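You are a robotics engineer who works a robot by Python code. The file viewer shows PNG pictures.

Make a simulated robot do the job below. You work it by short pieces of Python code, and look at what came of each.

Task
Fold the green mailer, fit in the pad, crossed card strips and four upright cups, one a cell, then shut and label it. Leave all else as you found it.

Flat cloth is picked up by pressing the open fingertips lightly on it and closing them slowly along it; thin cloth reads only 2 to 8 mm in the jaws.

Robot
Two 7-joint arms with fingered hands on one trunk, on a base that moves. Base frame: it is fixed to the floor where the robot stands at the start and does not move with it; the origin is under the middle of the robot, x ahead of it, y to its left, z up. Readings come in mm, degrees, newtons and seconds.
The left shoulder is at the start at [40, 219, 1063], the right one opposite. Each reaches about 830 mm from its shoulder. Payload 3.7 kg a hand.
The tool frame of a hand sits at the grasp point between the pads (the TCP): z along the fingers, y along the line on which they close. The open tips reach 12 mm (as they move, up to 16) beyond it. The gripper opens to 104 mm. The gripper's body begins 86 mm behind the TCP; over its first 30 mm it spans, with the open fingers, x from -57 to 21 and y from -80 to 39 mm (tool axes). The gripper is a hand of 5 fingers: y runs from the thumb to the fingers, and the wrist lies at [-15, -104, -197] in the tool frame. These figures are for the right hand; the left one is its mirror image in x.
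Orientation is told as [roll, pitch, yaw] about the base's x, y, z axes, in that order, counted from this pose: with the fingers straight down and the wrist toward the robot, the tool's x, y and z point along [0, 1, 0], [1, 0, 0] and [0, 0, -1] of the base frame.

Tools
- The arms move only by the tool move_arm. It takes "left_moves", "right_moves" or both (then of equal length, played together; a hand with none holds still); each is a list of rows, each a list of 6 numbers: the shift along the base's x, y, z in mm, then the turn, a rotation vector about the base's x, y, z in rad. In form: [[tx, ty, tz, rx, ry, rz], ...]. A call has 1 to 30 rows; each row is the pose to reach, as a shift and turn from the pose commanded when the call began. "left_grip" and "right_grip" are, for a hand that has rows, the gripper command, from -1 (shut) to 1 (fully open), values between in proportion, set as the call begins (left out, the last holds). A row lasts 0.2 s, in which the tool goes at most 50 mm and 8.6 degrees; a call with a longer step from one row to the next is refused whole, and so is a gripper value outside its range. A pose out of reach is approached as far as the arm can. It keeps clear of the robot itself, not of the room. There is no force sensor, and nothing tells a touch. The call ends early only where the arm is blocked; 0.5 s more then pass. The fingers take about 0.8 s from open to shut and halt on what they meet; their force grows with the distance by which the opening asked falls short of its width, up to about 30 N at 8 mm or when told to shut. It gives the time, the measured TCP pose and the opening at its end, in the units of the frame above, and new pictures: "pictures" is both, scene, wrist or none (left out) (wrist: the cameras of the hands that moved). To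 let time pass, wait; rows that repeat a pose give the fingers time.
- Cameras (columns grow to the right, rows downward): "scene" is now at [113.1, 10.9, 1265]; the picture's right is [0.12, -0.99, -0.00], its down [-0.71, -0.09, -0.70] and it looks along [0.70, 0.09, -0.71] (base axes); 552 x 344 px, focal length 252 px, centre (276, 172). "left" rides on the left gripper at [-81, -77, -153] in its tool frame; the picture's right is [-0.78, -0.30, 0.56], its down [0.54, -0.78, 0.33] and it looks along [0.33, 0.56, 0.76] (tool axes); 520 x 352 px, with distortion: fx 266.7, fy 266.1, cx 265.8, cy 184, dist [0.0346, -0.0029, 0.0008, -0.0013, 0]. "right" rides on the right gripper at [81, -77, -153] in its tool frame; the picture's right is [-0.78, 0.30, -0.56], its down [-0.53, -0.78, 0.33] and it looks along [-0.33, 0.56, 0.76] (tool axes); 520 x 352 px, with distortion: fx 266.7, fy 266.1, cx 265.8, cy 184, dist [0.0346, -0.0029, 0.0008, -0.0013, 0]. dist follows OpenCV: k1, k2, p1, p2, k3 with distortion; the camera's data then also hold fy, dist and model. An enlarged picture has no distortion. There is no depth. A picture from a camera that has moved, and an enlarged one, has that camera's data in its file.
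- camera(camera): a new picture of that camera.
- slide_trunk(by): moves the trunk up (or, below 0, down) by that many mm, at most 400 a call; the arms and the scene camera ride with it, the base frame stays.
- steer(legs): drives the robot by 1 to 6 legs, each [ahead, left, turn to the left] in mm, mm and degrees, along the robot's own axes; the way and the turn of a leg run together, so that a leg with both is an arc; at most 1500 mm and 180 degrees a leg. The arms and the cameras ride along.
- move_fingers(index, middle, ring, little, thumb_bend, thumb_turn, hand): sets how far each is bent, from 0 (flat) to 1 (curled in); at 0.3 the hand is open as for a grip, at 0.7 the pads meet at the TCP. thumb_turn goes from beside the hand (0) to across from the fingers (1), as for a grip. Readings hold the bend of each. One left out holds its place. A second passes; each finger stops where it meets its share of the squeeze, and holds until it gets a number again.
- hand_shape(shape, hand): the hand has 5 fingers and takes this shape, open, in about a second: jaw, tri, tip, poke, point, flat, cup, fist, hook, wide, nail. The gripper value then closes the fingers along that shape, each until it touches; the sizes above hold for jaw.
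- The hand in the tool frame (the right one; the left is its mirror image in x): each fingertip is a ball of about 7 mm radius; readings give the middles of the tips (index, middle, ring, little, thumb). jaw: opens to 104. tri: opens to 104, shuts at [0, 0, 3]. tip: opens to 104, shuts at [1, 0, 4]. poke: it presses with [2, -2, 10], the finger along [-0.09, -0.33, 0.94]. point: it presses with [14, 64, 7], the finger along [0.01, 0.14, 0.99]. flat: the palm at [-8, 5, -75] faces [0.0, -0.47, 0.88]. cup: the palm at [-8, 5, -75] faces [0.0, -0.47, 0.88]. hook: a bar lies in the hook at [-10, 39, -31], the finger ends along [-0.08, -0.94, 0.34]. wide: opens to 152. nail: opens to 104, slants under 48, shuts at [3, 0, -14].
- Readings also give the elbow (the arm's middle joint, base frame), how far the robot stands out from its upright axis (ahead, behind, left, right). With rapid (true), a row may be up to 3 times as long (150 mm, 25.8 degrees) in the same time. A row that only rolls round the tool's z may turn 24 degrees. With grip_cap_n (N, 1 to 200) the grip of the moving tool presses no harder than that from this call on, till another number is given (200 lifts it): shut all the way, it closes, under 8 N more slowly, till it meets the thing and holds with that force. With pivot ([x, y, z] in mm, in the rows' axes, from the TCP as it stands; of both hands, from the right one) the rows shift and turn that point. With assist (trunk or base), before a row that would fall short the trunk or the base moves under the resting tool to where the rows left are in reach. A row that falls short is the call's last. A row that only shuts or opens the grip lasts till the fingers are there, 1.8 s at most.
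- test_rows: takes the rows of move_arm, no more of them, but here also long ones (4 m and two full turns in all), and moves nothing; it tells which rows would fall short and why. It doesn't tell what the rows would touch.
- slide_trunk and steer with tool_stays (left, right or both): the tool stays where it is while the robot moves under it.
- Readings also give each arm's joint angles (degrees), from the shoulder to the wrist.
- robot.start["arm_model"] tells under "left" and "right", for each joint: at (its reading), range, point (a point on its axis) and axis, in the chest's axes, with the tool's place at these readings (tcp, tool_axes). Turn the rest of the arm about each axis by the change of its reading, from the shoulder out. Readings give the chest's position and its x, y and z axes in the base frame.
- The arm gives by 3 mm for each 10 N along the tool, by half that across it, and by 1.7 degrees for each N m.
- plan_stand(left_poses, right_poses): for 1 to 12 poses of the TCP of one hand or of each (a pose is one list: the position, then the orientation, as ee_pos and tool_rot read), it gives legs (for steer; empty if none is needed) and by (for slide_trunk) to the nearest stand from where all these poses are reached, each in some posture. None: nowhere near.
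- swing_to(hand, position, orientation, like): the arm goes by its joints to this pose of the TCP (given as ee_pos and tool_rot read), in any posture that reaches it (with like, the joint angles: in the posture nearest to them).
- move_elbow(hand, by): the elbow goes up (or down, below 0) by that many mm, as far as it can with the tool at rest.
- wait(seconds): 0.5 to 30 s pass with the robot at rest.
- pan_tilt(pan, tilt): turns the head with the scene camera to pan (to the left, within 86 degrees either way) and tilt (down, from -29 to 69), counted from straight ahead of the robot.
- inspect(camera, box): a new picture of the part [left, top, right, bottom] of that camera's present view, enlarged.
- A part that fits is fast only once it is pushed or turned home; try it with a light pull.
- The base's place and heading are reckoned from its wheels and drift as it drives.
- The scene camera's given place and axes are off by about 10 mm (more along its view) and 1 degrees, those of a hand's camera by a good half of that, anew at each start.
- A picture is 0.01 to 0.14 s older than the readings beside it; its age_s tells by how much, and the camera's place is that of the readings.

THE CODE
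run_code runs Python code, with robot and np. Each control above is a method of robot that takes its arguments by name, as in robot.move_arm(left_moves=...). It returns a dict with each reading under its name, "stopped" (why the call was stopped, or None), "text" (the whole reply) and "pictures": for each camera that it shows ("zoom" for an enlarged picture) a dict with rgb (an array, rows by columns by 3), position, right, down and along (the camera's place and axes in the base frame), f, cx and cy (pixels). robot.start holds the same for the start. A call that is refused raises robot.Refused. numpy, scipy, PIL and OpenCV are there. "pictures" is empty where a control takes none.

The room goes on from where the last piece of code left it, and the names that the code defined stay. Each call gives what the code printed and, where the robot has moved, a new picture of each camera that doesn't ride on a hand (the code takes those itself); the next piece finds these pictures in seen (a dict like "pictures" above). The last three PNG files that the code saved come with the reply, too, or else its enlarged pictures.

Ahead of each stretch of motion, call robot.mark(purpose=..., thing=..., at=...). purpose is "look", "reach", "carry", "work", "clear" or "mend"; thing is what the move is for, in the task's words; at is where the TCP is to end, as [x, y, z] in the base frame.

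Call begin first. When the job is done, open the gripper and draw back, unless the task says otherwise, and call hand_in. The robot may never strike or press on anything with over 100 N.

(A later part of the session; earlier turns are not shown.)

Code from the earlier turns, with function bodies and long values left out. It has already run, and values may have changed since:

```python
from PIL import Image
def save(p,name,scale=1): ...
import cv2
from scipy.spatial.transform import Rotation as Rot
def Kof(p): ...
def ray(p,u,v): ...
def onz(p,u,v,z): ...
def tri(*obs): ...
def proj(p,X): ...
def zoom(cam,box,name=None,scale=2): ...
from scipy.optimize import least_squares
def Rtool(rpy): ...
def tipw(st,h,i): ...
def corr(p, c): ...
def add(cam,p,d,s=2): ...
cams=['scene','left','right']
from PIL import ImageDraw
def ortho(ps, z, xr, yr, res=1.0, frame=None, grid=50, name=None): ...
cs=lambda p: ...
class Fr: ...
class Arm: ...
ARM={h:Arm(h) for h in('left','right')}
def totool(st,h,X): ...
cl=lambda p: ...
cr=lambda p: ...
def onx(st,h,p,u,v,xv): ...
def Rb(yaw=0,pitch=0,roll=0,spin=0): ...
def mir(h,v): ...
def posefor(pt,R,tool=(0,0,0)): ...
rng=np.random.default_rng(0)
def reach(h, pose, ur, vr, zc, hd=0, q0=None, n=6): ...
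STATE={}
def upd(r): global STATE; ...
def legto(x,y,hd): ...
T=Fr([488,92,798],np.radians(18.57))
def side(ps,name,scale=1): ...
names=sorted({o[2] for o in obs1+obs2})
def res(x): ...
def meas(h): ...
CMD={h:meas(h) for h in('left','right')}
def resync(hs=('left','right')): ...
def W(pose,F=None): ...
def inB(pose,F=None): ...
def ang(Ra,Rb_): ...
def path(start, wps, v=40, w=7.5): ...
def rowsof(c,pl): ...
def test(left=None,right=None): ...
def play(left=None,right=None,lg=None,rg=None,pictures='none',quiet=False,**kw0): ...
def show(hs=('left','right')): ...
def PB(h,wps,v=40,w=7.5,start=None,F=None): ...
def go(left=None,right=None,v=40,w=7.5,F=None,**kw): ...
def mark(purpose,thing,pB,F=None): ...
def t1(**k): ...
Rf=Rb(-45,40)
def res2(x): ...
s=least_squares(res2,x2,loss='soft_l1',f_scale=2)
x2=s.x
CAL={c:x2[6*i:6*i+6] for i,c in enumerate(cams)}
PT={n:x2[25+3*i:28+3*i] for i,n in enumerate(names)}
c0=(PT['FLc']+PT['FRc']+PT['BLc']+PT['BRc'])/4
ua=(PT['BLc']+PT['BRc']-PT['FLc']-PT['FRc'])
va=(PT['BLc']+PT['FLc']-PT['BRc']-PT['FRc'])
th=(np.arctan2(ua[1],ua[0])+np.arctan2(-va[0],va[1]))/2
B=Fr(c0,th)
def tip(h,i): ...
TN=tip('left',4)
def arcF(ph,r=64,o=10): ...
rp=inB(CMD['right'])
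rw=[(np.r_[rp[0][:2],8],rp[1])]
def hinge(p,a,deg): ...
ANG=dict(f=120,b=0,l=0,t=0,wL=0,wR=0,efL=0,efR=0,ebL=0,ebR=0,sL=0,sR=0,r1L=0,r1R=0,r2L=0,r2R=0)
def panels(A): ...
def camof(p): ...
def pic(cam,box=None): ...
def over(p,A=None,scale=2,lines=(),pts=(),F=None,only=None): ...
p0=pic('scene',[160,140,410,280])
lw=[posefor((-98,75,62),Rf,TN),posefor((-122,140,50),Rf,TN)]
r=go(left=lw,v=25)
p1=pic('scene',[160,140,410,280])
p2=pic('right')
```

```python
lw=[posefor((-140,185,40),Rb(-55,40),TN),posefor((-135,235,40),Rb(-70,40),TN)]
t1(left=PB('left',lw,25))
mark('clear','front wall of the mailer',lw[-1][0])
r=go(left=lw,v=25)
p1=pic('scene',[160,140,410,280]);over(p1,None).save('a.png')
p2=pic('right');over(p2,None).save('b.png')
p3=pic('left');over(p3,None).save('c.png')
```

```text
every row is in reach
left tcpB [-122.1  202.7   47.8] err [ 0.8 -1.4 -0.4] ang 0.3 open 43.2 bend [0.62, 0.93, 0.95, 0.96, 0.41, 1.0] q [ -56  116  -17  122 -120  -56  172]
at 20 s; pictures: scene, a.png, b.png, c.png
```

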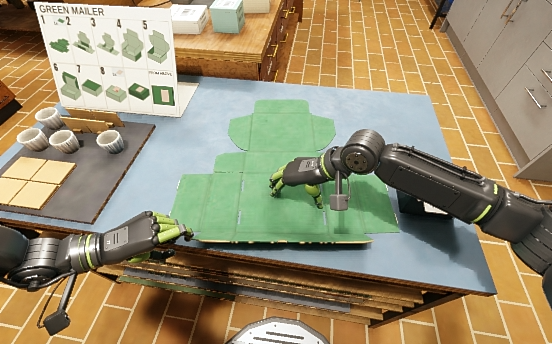

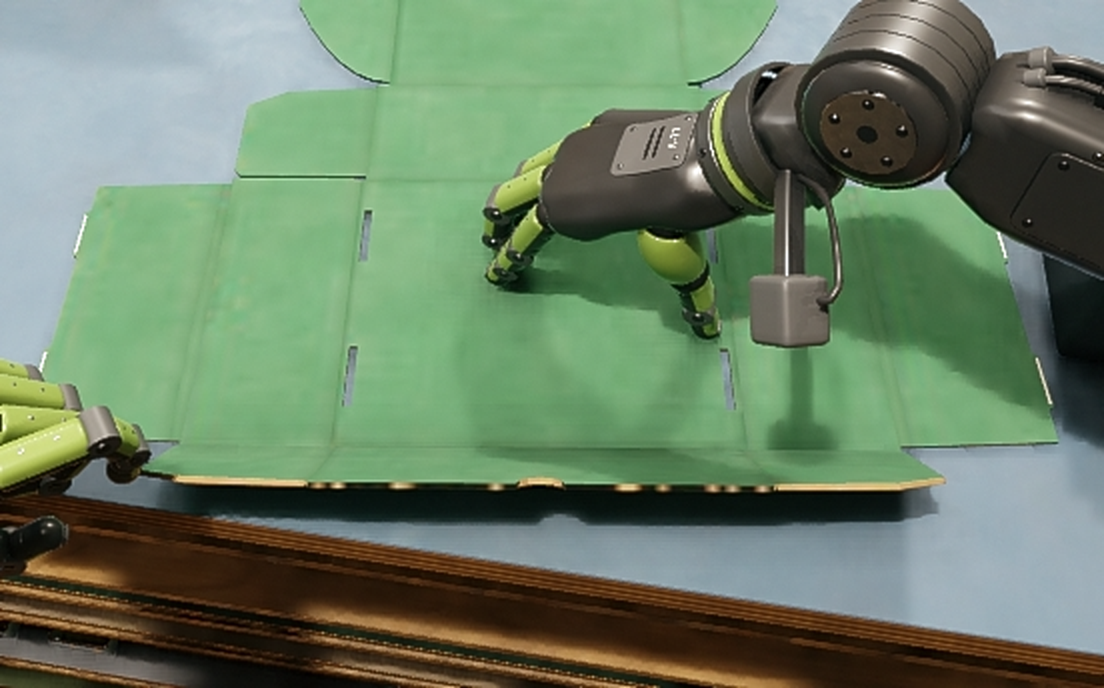

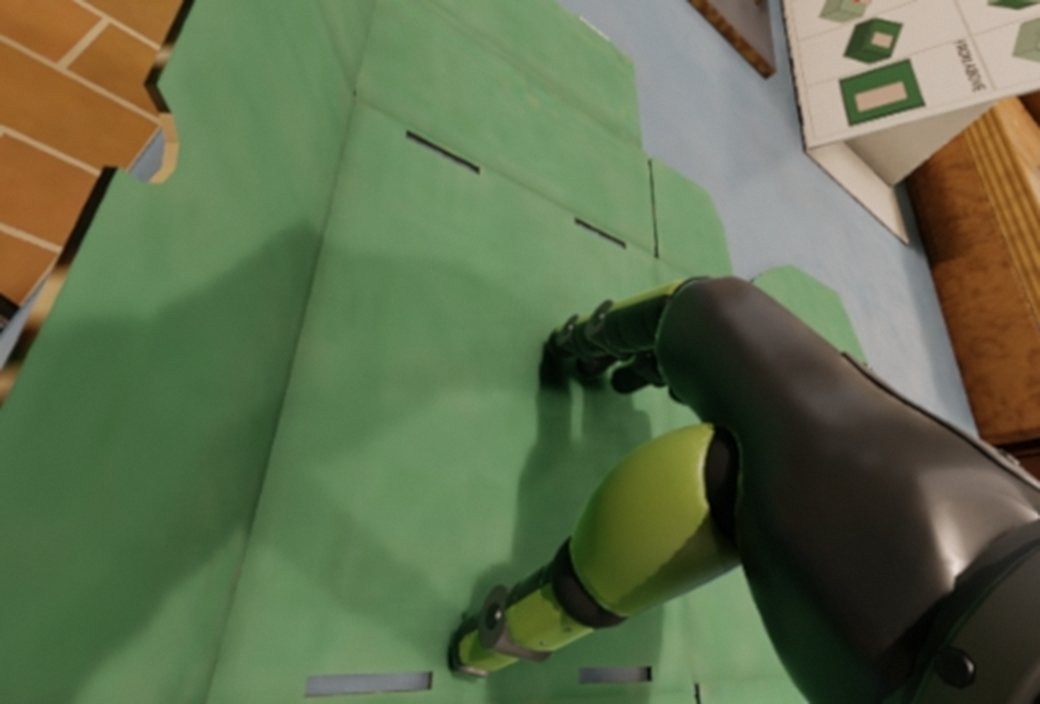

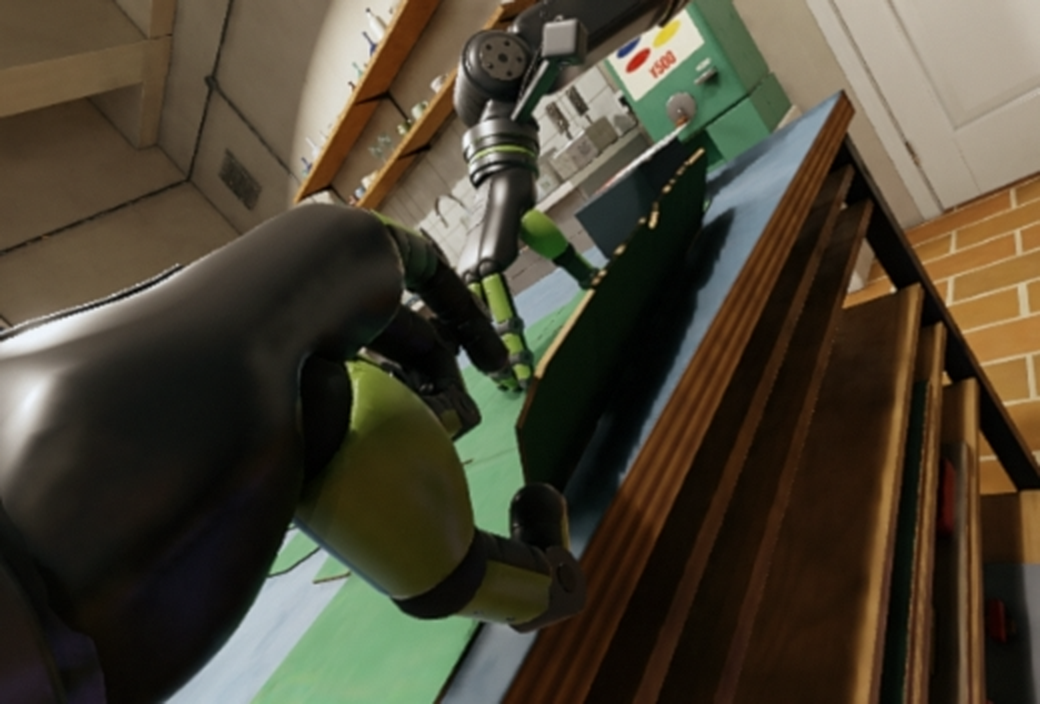

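```python
def mats(A,hz=0):
    M={'base':np.eye(4)}
    M['front']=hinge((-86.3,0,hz),(0,1,0),A['f']);M['back']=hinge((86.3,0,hz),(0,-1,0),A['b'])
    M['lid']=M['back']@hinge((165,0,hz),(0,-1,0),A['l']);M['tuck']=M['lid']@hinge((333,0,hz),(0,-1,0),A['t'])
    for S,s in(('L',1),('R',-1)):
        M['wing'+S]=M['lid']@hinge((0,96.5*s,hz),(s,0,0),A['w'+S])
        M['ef'+S]=M['front']@hinge((0,103.7*s,hz),(s,0,0),A['ef'+S]);M['eb'+S]=M['back']@hinge((0,103.7*s,hz),(s,0,0),A['eb'+S])
        M['side'+S]=hinge((0,106.5*s,hz),(s,0,0),A['s'+S]);M['roll'+S]=M['side'+S]@hinge((0,185.5*s,hz),(s,0,0),A['r1'+S]);M['in'+S]=M['roll'+S]@hinge((0,191.5*s,hz),(s,0,0),A['r2'+S])
    return M
OUT={'base':[(-86,-106.5),(-86,106.5),(86,106.5),(86,-106.5)],'front':[(-86.3,-105),(-86.3,105),(-164.3,105),(-164.3,10.5),(-154,0),(-164.3,-10.5),(-164.3,-105)],
'back':[(86.3,-105),(86.3,105),(165,105),(165,-105)],'lid':[(165,-97.5),(165,97.5),(333,97.5),(333,-97.5)],'tuck':[(333,-92),(333,92),(390,92),(401,86),(405,75),(405,-75),(401,-86),(390,-92)]}
for S,s in(('L',1),('R',-1)):
    m=lambda pts:[(a,b*s) for a,b in pts]
    OUT['wing'+S]=m([(167,96.5),(169,110),(178,124),(192,137),(212,151),(237.5,165),(300,165),(325,96.5)])
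    OUT['ef'+S]=m([(-89.3,103.7),(-89.3,183),(-92,186),(-146,186),(-158.7,161.6),(-162,103.7)]);OUT['eb'+S]=m([(89.3,103.7),(89.3,183),(92,186),(146,186),(158.7,161.6),(162,103.7)])
    OUT['side'+S]=m([(-87.5,106.5),(-87.5,185.5),(87.5,185.5),(87.5,106.5)]);OUT['roll'+S]=m([(-83,185.5),(-83,191.5),(83,191.5),(83,185.5)])
    OUT['in'+S]=m([(-83,191.5),(-80,267.7),(-62,267.7),(-61,271),(-31,271),(-30,267.7),(30,267.7),(31,271),(61,271),(62,267.7),(80,267.7),(83,191.5)])
def mp(A,n,u,v,w=0): return (mats(A)[n]@[u,v,w,1])[:3]
def panels(A):
    M=mats(A);out={n:(np.array([[a,b,0,1] for a,b in P])@M[n].T)[:,:3] for n,P in OUT.items()}
    for s in(1,-1):
        for k in(1,-1): out['slot%d%d'%(s,k)]=np.array([(28.5*k,98.7*s,0),(28.5*k,103.5*s,0),(63*k,103.5*s,0),(63*k,98.7*s,0)])
    return out
def fit(ob,free=(),pose=True,apply=True,scale=2,tilt=False):
    # ob: (pic,panel,(u,v[,w]),(px,py)) with pixels of the picture as shown
    global B
    def unpack(x):
        A=dict(ANG);A.update(zip(free,x[3:]));F=Fr(B.o+[x[0],x[1],0],B.th+np.radians(x[2])) if pose else B
        return A,F
    def rs(x):
        A,F=unpack(x);r=[(proj(p,F(mp(A,n,*q)))[0]-np.array(px)/scale) for p,n,q,px in ob]
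        return np.r_[np.concatenate(r),x[:3]*1e-3,(x[3:]-[ANG[k] for k in free])*1e-3]
    s=least_squares(rs,np.r_[0,0,0,[ANG[k] for k in free]].astype(float));A,F=unpack(s.x)
    print('shift',(B.R.T@np.r_[s.x[:2],0])[:2].round(1),'turn',round(s.x[2],2),{k:round(A[k],1) for k in free},'res',np.abs(s.fun[:2*len(ob)]).reshape(-1,2).max(1).round(1))
    if apply: ANG.update(A);B=F
ANG['f']=60
fit([(p1,'base',(-46,101.1),(350,376)),(p1,'base',(45.5,101.1),(365,236)),(p1,'base',(-46,-101.1),(727,379)),(p1,'base',(88.4,105.3),(365,177)),
     (p1,'front',(-164.3,10.5),(518,484)),(p1,'front',(-164.3,-10.5),(565,484)),(p1,'efR',(-146,-186),(944,479)),(p1,'efR',(-158.7,-161.6),(897,485)),(p1,'efL',(-158.7,161.6),(177,478)),(p1,'inL',(80,267.7),(100,186))],['f','efR','efL'])
over(p2,ANG).save('a.png');over(p3,ANG).save('b.png')
```

```text
shift [8.2 2. ] turn -1.77 {'f': np.float64(55.0), 'efR': np.float64(0.0), 'efL': np.float64(-0.4)} res [0.3 0.4 0.2 0.2 1.5 1.4 0.2 1.6 1.8 0.9]
at 20 s; pictures: a.png, b.png
```

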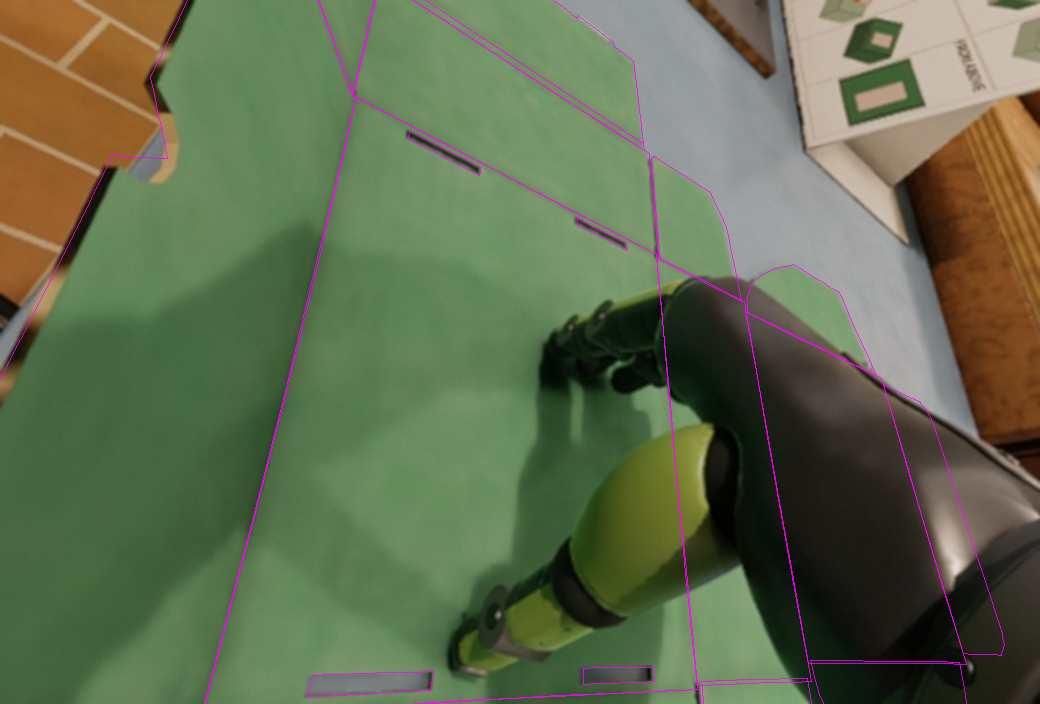

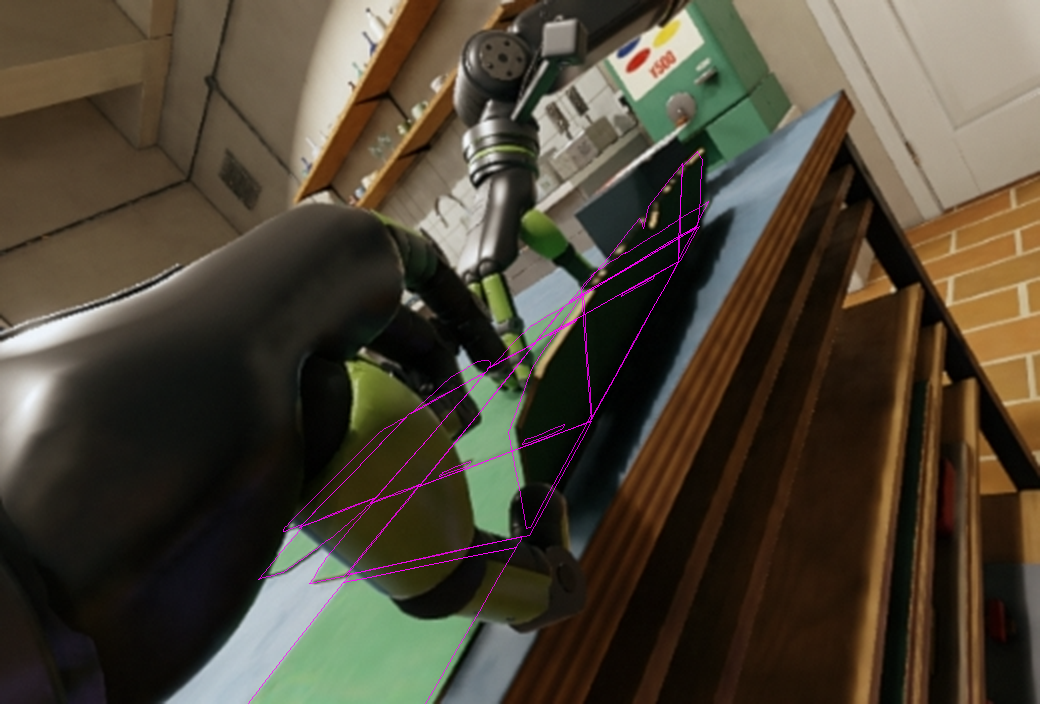

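```python
a=pic('left',[225,140,295,205]);b=pic('scene',[140,200,215,260]);c=pic('left',[235,225,305,325])
over(a).save('a.png');over(b).save('b.png');over(c).save('c.png')
```

```text
at 20 s; pictures: a.png, b.png, c.png
```

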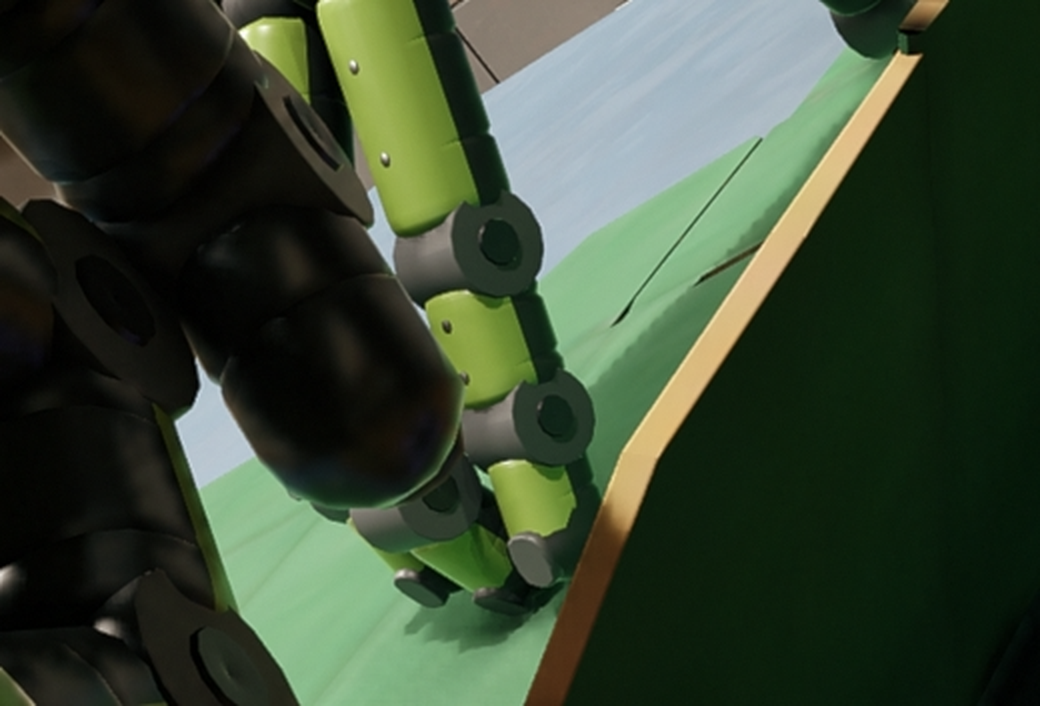

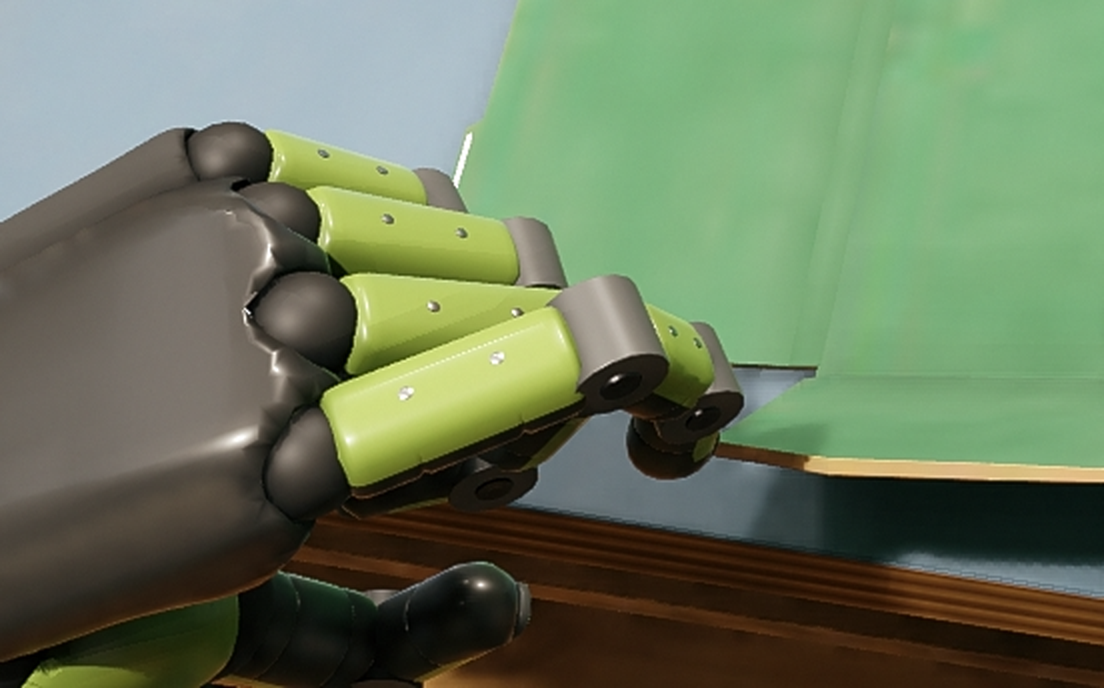

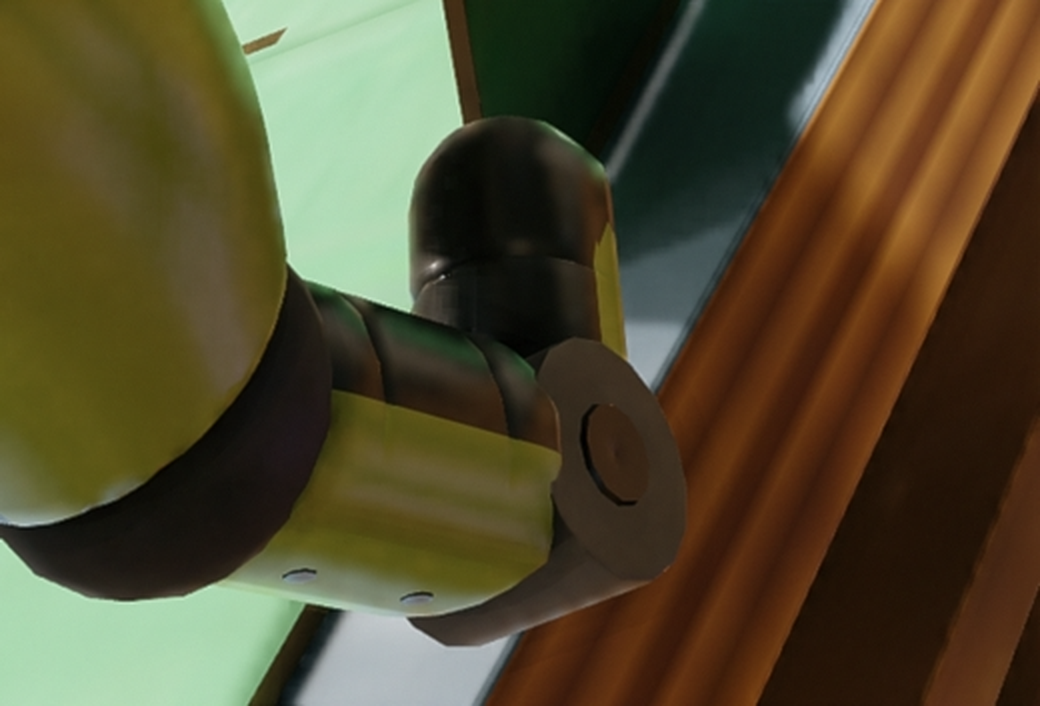

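```python
print('L thumb IP',onx(STATE,'left',c,615/2,455/2,-10),'tip',tip('left',4), 'tip img',onx(STATE,'left',c,510/2,212/2,-1))
print('R index nail',onx(STATE,'right',a,533/2,560/2,7),'DIP',onx(STATE,'right',a,555/2,416/2,15),'PIP',onx(STATE,'right',a,500/2,243/2,16),tip('right',0))
print('L index PIP',onx(STATE,'left',b,620/2,384/2,-13),'DIP',onx(STATE,'left',b,703/2,415/2,-11),'MCP',onx(STATE,'left',b,320/2,462/2,-9),tip('left',0))
print('MCPs',onx(STATE,'left',b,308/2,320/2,10),onx(STATE,'left',b,278/2,222/2,28),onx(STATE,'left',b,230/2,162/2,45))
def chestT():
    return np.array(STATE['chest position']),np.array(STATE['chest axes']).T
def ikB(h,pose,q0=None,dz=0,n=1,F=None):
    p,R=W(pose,F);c,A=chestT();a=ARM[h];q0=np.array(STATE[h+'_joint angles']) if q0 is None else q0
    out=[]
    for k in range(n):
        qq=q0 if k==0 else rng.uniform(a.rng[:,0]*.8,a.rng[:,1]*.8)
        out.append(a.ik(A.T@(p-c-[0,0,dz]),A.T@R,qq))
    return out[0] if n==1 else out
fdir=np.array([0,.88,.47]);fdir/=np.linalg.norm(fdir);pn=np.array([0,-fdir[2],fdir[1]])
def Rfrom(fw,nw,ft=fdir,nt=pn):
    fw=np.array(fw,float);fw/=np.linalg.norm(fw);nw=np.array(nw,float);nw-=fw*(nw@fw);nw/=np.linalg.norm(nw)
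    ft=np.array(ft,float);ft/=np.linalg.norm(ft);nt=np.array(nt,float);nt-=ft*(nt@ft);nt/=np.linalg.norm(nt)
    return np.array([fw,nw,np.cross(fw,nw)]).T@np.array([ft,nt,np.cross(ft,nt)])
def dirv(yaw,slope): y,s=np.radians([yaw,slope]);return np.array([np.cos(y)*np.cos(s),np.sin(y)*np.cos(s),-np.sin(s)])
MT=np.array([10,106,-20.])
for yaw in(-60,-75,-90):
  for dz in(0,-80):
    ps=posefor((135,190,7),Rfrom(dirv(yaw,30),(0,0,1)),MT)
    sol=sorted(ikB('left',ps,dz=dz,n=12),key=lambda s:round(s[1]))
    print(yaw,dz,[(np.round(q).astype(int).tolist(),round(e)) for q,e in sol[:3]])
```

```text
L thumb IP [-10.   -50.31 -20.59] tip [ -0.9 -29.9 -15.6] tip img [ -1.   -26.04  -8.1 ]
R index nail [ 7.   62.59  1.78] DIP [ 15.    50.07 -12.88] PIP [ 16.    40.72 -36.37] [ 6.2 58.1  3. ]
L index PIP [-13.    62.51 -44.91] DIP [-11.    53.54 -23.56] MCP [ -9.    28.57 -73.44] [ -1.2  29.3 -13.2]
MCPs [ 10.    36.98 -78.25] [ 28.    35.89 -80.8 ] [ 45.    26.82 -82.21]
-60 0 [([20, 8, 37, 80, -100, 93, -80], 0), ([49, 66, -83, 80, -162, -45, 47], 0), ([55, 67, -92, 80, -156, -46, 43], 0)]
-60 -80 [([-64, 130, 5, 91, -109, -65, 23], 0), ([104, 10, 145, 91, -65, -109, 26], 0), ([23, 9, 36, 91, -101, 95, -66], 0)]
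-75 0 [([27, 40, -12, 58, -53, 80, -95], 0), ([27, 26, 13, 58, -79, 93, -89], 0), ([32, 15, 35, 58, 79, -106, 91], 0)]
-75 -80 [([30, 51, -21, 70, -42, 71, -87], 0), ([84, 63, -118, 70, -161, -64, 57], 0), ([30, 22, 24, 70, 93, -99, 106], 0)]
-90 0 [([58, 27, 14, 8, -102, 111, -115], 1), ([65, 26, 145, 8, -59, -112, 58], 1), ([64, 31, -131, 8, 38, 107, -121], 1)]
-90 -80 [([47, 37, -14, 42, -60, 102, -91], 0), ([68, 50, -85, 42, -6, 90, -109], 0), ([46, 30, 5, 42, 102, -109, 92], 0)]
at 20 s; pictures: none, as the robot has not moved
```

```python
TN=tip('left',4)
def arcF(ph,r=62,o=10.5,v=85):
    a=np.radians(ph);return (-86.3-r*np.cos(a)-o*np.sin(a),v,r*np.sin(a)-o*np.cos(a))
rp=inB(CMD['right'])
rw=[(rp[0]+[0,0,14],rp[1],10),((28,-28,22),Rb(88,0),20),((28,-28,7),Rb(88,0),8)]
lw=[posefor((-150,185,43),Rb(-55,40),TN),posefor((-150,100,42),Rf,TN)]
lw2=[posefor(arcF(a),Rf,TN)+(15,) for a in (58,80,100,120,135,148)]
pl=PB('left',lw+lw2,18);pr=PB('right',rw);print(len(pl),len(pr),[B.inv(p[0]+p[1]@TN).round().tolist() for p in pl[len(pr)-1:len(pr)+3]])
t1(left=pl,right=pr)
```

```text
16 7 [[-151.0, 101.0, 42.0], [-141.0, 93.0, 43.0], [-129.0, 85.0, 47.0], [-117.0, 84.0, 54.0]]
every row is in reach
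at 20 s; pictures: scene
```

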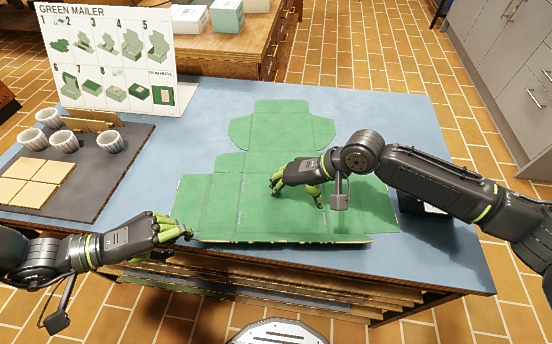

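```python
mark('work','crease the front wall of the mailer',lw2[-1][0])
play(left=pl,right=pr)
p1=pic('scene',[160,140,410,280]);over(p1,dict(ANG,f=150)).save('a.png')
p2=pic('right');over(p2,dict(ANG,f=150)).save('b.png')
```

```text
left tcpB [-18.   61.4  53.5] err [-2.6 -1.   4.5] ang 0.3 open 43.6 bend [0.62, 0.93, 0.95, 0.96, 0.42, 1.0] q [ -13   18   -5  128 -127   41  146]
right tcpB [ 28.8 -27.1   9.6] err [0.8 0.9 2.6] ang 1.2 open 97.3 bend [0.3, 0.29, 0.3, 0.3, 0.35, 0.97] q [ 62  22 -74  81  90 -61 -45]
at 24 s; pictures: scene, a.png, b.png
```

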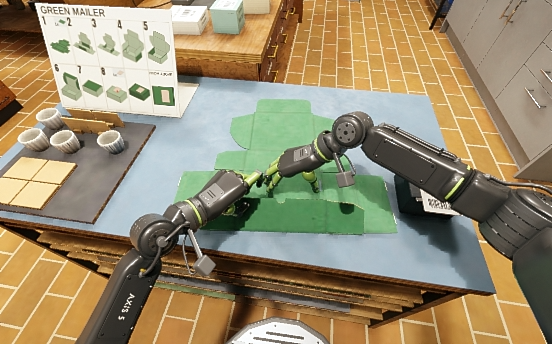

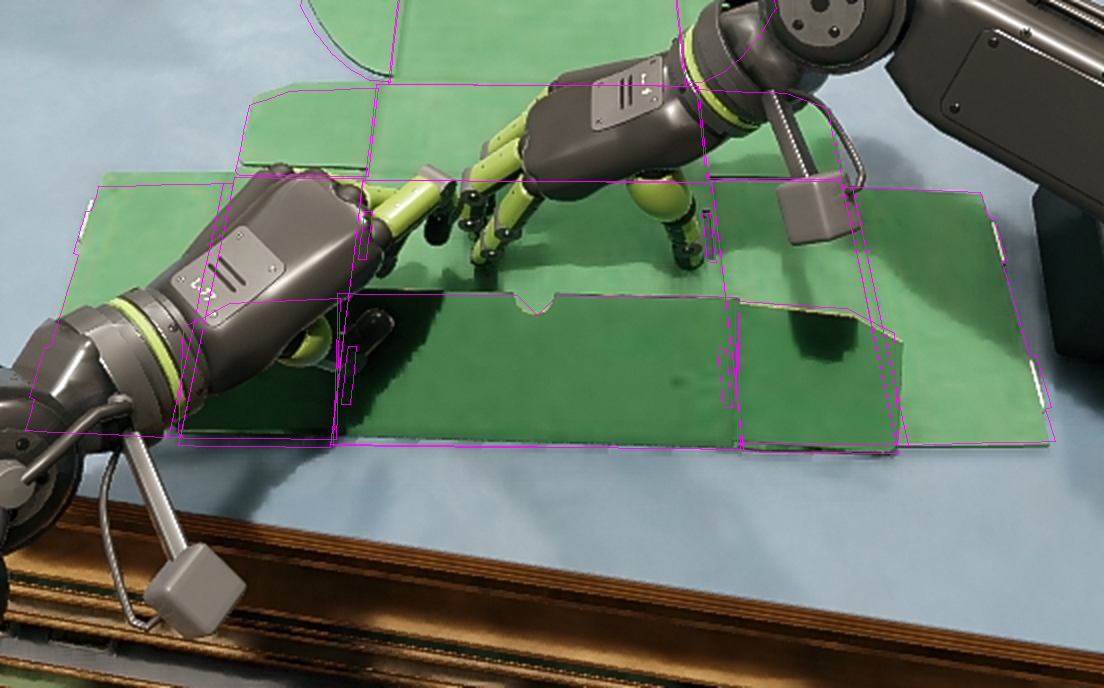

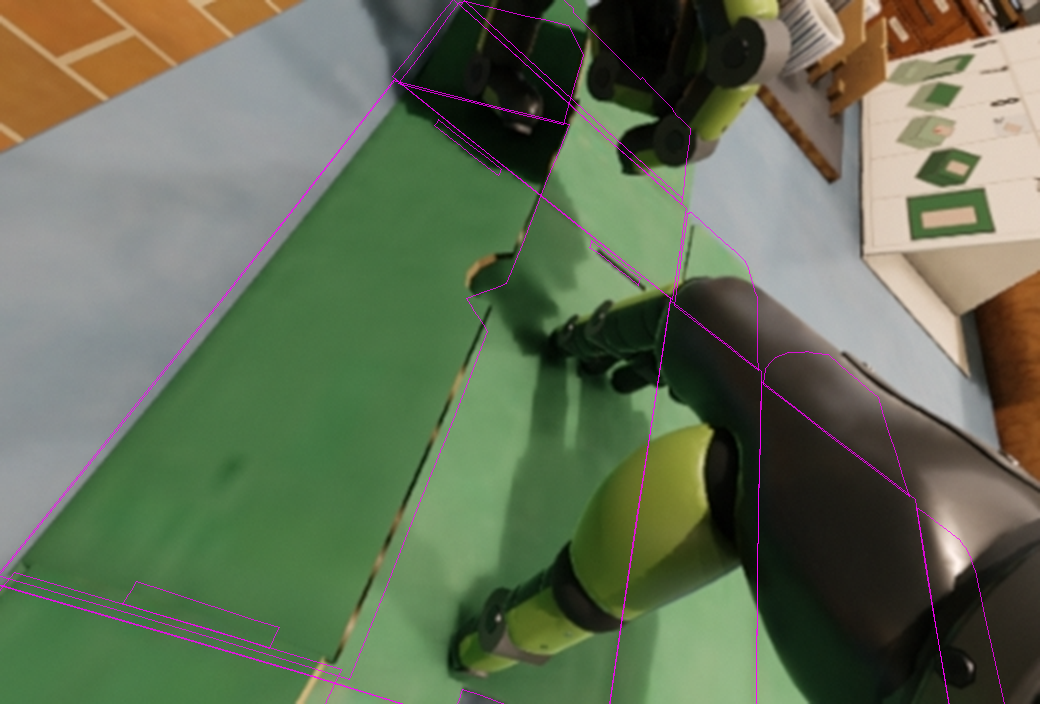

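```python
ANG['f']=145
fit([(p1,'base',(88.4,105.3),(366,168)),(p1,'base',(88.4,-105.3),(706,176)),(p1,'inL',(80,267.7),(102,172)),(p1,'inR',(-80,-267.7),(1051,445)),(p1,'base',(45.5,-101.1),(707,235)),
 (p1,'front',(-164.3,10.5,-2.5),(513,293)),(p1,'front',(-164.3,-10.5,-2.5),(558,294)),(p2,'front',(-164.3,10.5,-2.5),(516,254)),(p2,'front',(-164.3,-10.5,-2.5),(486,307)),(p2,'front',(-164.3,-105,-2.5),(333,662))],['f'])
upd(robot.move_arm(left_moves=[[0,0,0,0,0,0]]) if False else STATE)
lw=[posefor(arcF(125,v=95),Rf,TN),posefor(arcF(95,v=110),Rf,TN),posefor((-125,130,55),Rf,TN),posefor((-128,150,60),Rf,TN)]
t1(left=PB('left',lw,22))
mark('clear','front wall of the mailer',lw[-1][0])
go(left=lw,v=22)
p1=pic('scene',[160,140,410,280]);over(p1,dict(ANG,f=85)).save('a.png')
p2=pic('right');over(p2,dict(ANG,f=85)).save('b.png')
```

```text
shift [2.3 1.1] turn -1.2 {'f': np.float64(142.1)} res [1.8 2.3 2.2 1.1 1.2 0.4 1.7 1.  3.5 1.2]
every row is in reach
left tcpB [-105.5  127.7   70.1] err [-1.4  0.3  2.8] ang 0.2 open 42.9 bend [0.62, 0.93, 0.95, 0.96, 0.4, 1.0] q [ -37   32    9  139 -105   31  135]
at 27 s; pictures: scene, a.png, b.png
```

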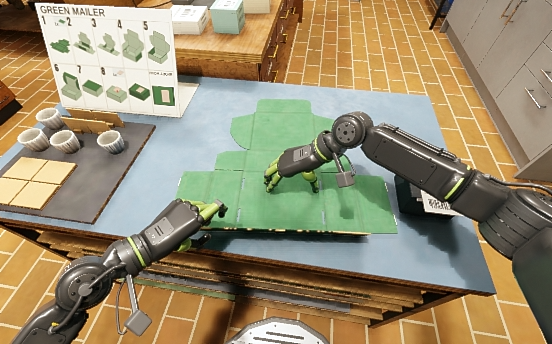

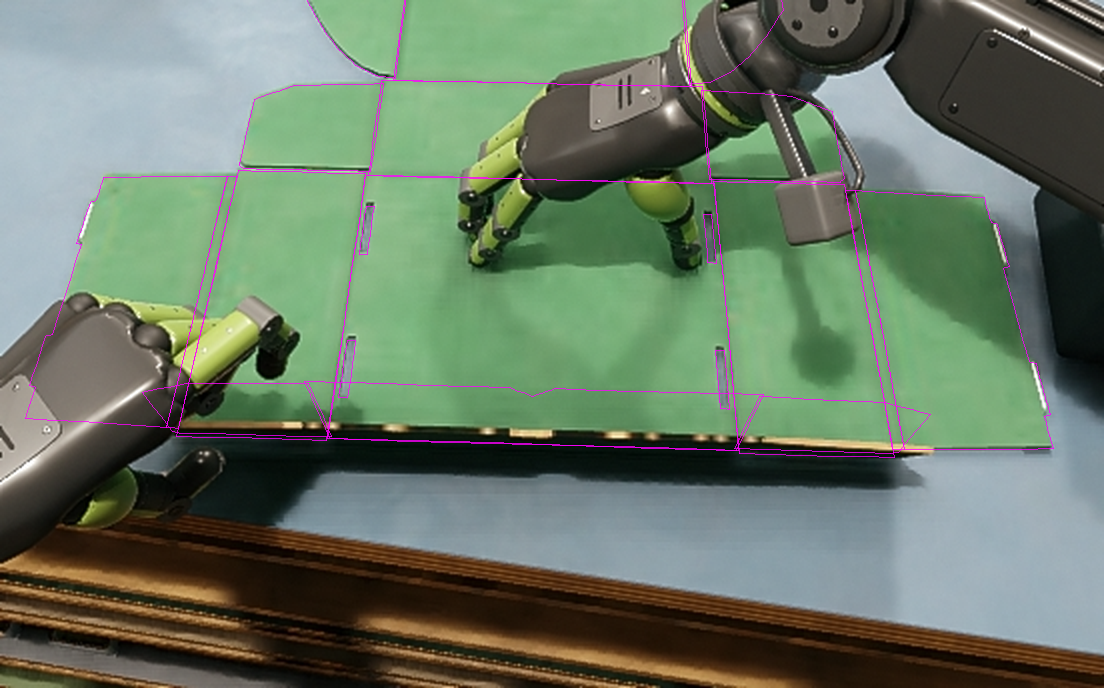

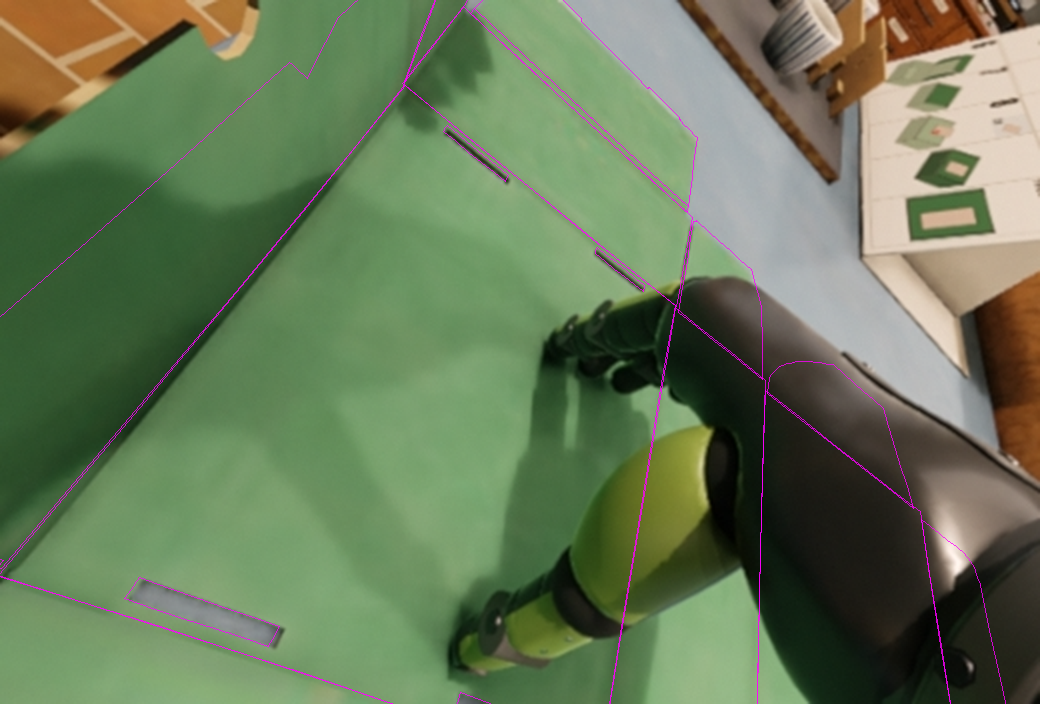

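```python
ANG['f']=70
fit([(p1,'base',(88.4,105.3),(370,168)),(p1,'base',(88.4,-105.3),(709,178)),(p1,'inL',(80,267.7),(104,176)),(p1,'inR',(-80,-267.7),(1052,446)),(p1,'base',(-46,-101.1),(722,378)),(p1,'base',(-46,101.1),(347,367)),
 (p1,'front',(-164.3,10.5),(509,428)),(p1,'front',(-164.3,-10.5),(554,429)),(p2,'front',(-164.3,-10.5),(194,30)),(p1,'efR',(-146,-186),(933,448))],['f'])
print(STATE['left_elbow'],STATE['chest position'],STATE['robot x, y, heading'],B.inv([*STATE['robot x, y, heading'][:2],0]),np.degrees(B.th))
```

```text
shift [ 3.1 -0.9] turn 0.08 {'f': np.float64(69.7)} res [0.3 1.9 1.2 1.7 1.8 1.4 0.9 1.6 6.4 3.1]
[60.9, 92.9, 927.6] [287.2, -239.4, 1152.1] [285.1, -237.1, 18.5] [-446.7    -0.15 -802.38] 23.935709656163645
at 27 s; pictures: none, as the robot has not moved
```

```python
MCP=np.array([[9,27,-73],[-10,33,-78],[-28,32,-80],[-45,24,-82.]]);FL=[(41,42),(44,45),(43,43),(36,36)]
def caps(h,tips=None):
    tips=np.array(STATE[h+'_fingertips'] if tips is None else tips,float)
    if h=='left': tips=tips*[-1,1,1]
    C=[]
    def knee(a,b,l1,l2,side):
        d=b-a;L=np.linalg.norm(d);d=d/L
        if L>=l1+l2: return a+d*L*l1/(l1+l2)
        x=(L*L+l1*l1-l2*l2)/(2*L);n=side*np.array([0,d[2],-d[1]]);n/=np.linalg.norm(n)
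        return a+d*x+n*np.sqrt(max(l1*l1-x*x,0))
    for i in range(4):
        k=knee(MCP[i],tips[i],FL[i][0],FL[i][1]-1,1);k2=(k+tips[i])/2
        C+=[('f%d'%i,MCP[i],k,9.5),('f%d'%i,k,k+(tips[i]-k)*.6,8.5),('t%d'%i,k+(tips[i]-k)*.6,tips[i],7.5),('palm',MCP[i]+[0,-6,-4],np.array([MCP[i][0]*.6-6,-38,-112]),14)]
    cm=np.array([5,-25,-88.]);k=knee(cm,tips[4],76,21,-1)
    C+=[('th',cm,cm+(k-cm)*.45,15),('th',cm+(k-cm)*.45,k,10),('t4',k,tips[4],7.5)]
    C+=[('wrist',np.array([-15,-55,-131.]),np.array([-15,-80,-165.]),38),('wrist',np.array([-15,-104,-197.]),np.array([-15,-105,-198.]),52),('cam',np.array([20,-80,-160.]),np.array([84,-83,-161.]),9),('cam',np.array([84,-83,-161.]),np.array([85,-84,-162.]),23)]
    return [(n,mir(h,a),mir(h,b),r) for n,a,b,r in C]
def cloud(h,pose,tips=None,C=None):
    P=[];Rr=[];N=[]
    for n,a,b,r in (C or caps(h,tips)):
        k=max(2,int(np.linalg.norm(b-a)/5)+1);P.append(np.linspace(a,b,k));Rr+=[r]*k;N+=[n]*k
    return np.vstack(P)@pose[1].T+pose[0],np.array(Rr),np.array(N)
def dpanel(P,A,n,M=None):
    M=(M or mats(A))[n];Q=(P-M[:3,3])@M[:3,:3];poly=np.array(OUT[n],np.float32)
    d2=np.array([max(0,-cv2.pointPolygonTest(poly,(float(q[0]),float(q[1])),True)) for q in Q])
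    return np.hypot(d2,np.maximum(np.abs(Q[:,2]+1.25)-1.25,0)),Q
def clear(h,poseB,A=None,tips=None,thr=6,skip=()):
    A=A or ANG;P,Rr,N=cloud(h,poseB,tips);M=mats(A);o=[]
    for n in OUT:
        if n in skip: continue
        d,_=dpanel(P,A,n,M);d=d-Rr
        for nm in sorted(set(N[d<thr])): o.append('%s-%s %.0f'%(n,nm,d[N==nm].min()))
    d=P[:,2]+2.5-Rr;d[T.inv(B(P))[:,0]+Rr<0]=99
    for nm in sorted(set(N[d<thr])): o.append('table-%s %.0f'%(nm,d[N==nm].min()))
    return o
def hh(pl,pr,tl=None,tr=None):
    P,R1_,N=cloud('left',pl,tl);Q,R2_,M=cloud('right',pr,tr);D=np.linalg.norm(P[:,None]-Q[None],axis=2)-R1_[:,None]-R2_[None];i,j=np.unravel_index(D.argmin(),D.shape);return '%s-%s %.0f'%(N[i],M[j],D[i,j])
def drawhand(im,p,h,scale=2,pose=None,tips=None):
    d=ImageDraw.Draw(im,'RGBA');P,Rr,N=cloud(h,pose or meas(h),tips);uv=proj(p,P)*scale;z=(P-p['position'])@p['along']
    for (u,v),r,zz in list(zip(uv,Rr,z))[::2]:
        if zz>30: q=r*p['f']/zz*scale;d.ellipse([u-q,v-q,u+q,v+q],outline=(0,255,255,110))
    return im
p1=pic('scene',[90,110,420,330]);im=over(p1);drawhand(im,p1,'left');drawhand(im,p1,'right');im.save('a.png')
# table edge in the present frame
sc=pic('scene');e=[B.inv(onz(sc,u,v,800)) for u,v in((60,228),(495,293))];print(e)
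TN=tip('left',4)
def earpt(S,fb,e,wall,r=55,h=57,o=10.5):
    s=1 if S=='L' else -1;k=-1 if fb=='f' else 1
    return mp(dict(ANG,**{fb:wall,'e'+fb+S:e}),'e'+fb+S,k*(86.3+h),s*(103.7+r),-o)
seq=[(0,70,-45),(30,74,-50),(60,74,-58),(90,70,-68),(115,64,-76),(135,60,-82)]
lw=[posefor(earpt('L','f',e,f),Rb(y,38),TN) for e,f,y in seq]
for (e,f,y),q in zip(seq,lw): print(e,q[0].round(),clear('left',q,dict(ANG,f=f,efL=e)),hh(q,inB(CMD['right'])))
t1(left=PB('left',lw,16))
```

```text
[array([-92.29, 517.35,  -2.38]), array([-201.57, -425.1 ,   -2.38])]
0 [-92. 137.  56.] ['efL-t4 1'] t0-f0 137
30 [-63. 133.  66.] ['efL-t4 1'] t0-f0 120
60 [-43. 114.  73.] ['efL-t4 0'] t0-f0 97
90 [-41.  85.  78.] ['efL-t4 0'] t0-palm 74
115 [-54.  59.  81.] ['efL-t4 1'] t0-palm 65
135 [-69.  40.  79.] ['efL-t4 1', 'efL-th 4'] f2-palm 63
every row is in reach
at 29 s; pictures: scene, a.png
```

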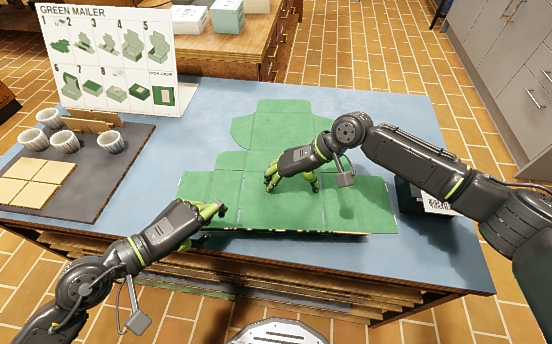

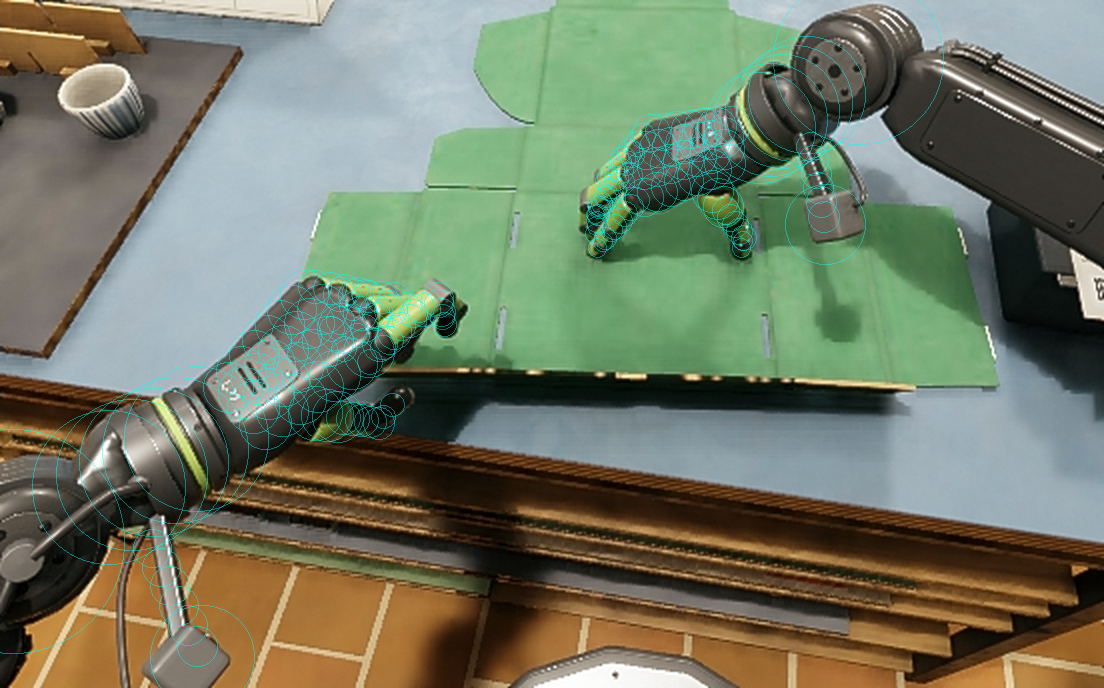

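```python
mark('work','fold the front left ear of the mailer',lw[-1][0])
go(left=lw,v=16)
p1=pic('scene',[160,140,410,280]);over(p1,dict(ANG,f=62,efL=133),only=['base','front','ef']).save('a.png')
p2=pic('right')
lw=[posefor(earpt('L','f',100,68),Rb(-75,38),TN),posefor(earpt('L','f',65,70,r=62),Rb(-75,38),TN),posefor((-45,185,95),Rb(-75,38),TN)]
mark('clear','front left ear of the mailer',lw[-1][0])
go(left=lw,v=25)
p3=pic('scene',[160,140,410,280]);over(p3,dict(ANG,f=70,efL=64),only=['base','front','ef','slot']).save('b.png')
p4=pic('right');side([over(p2,dict(ANG,f=62,efL=133),1.3,only=['front','ef']),over(p4,dict(ANG,f=70,efL=64),1.3,only=['front','ef'])],'c.png')
```

```text
left tcpB [-67.   39.7  81.7] err [ 2.  -0.7  3.1] ang 0.4 open 44.0 bend [0.62, 0.93, 0.95, 0.96, 0.4, 1.0] q [  6  37 -15 117 -83  57 124]
left tcpB [-35.6 157.2 101.7] err [-0.1  3.1  0.6] ang 0.1 open 43.5 bend [0.62, 0.93, 0.95, 0.96, 0.4, 1.0] q [ -1  46   3 111 -68  63 116]
at 35 s; pictures: scene, a.png, b.png, c.png
```

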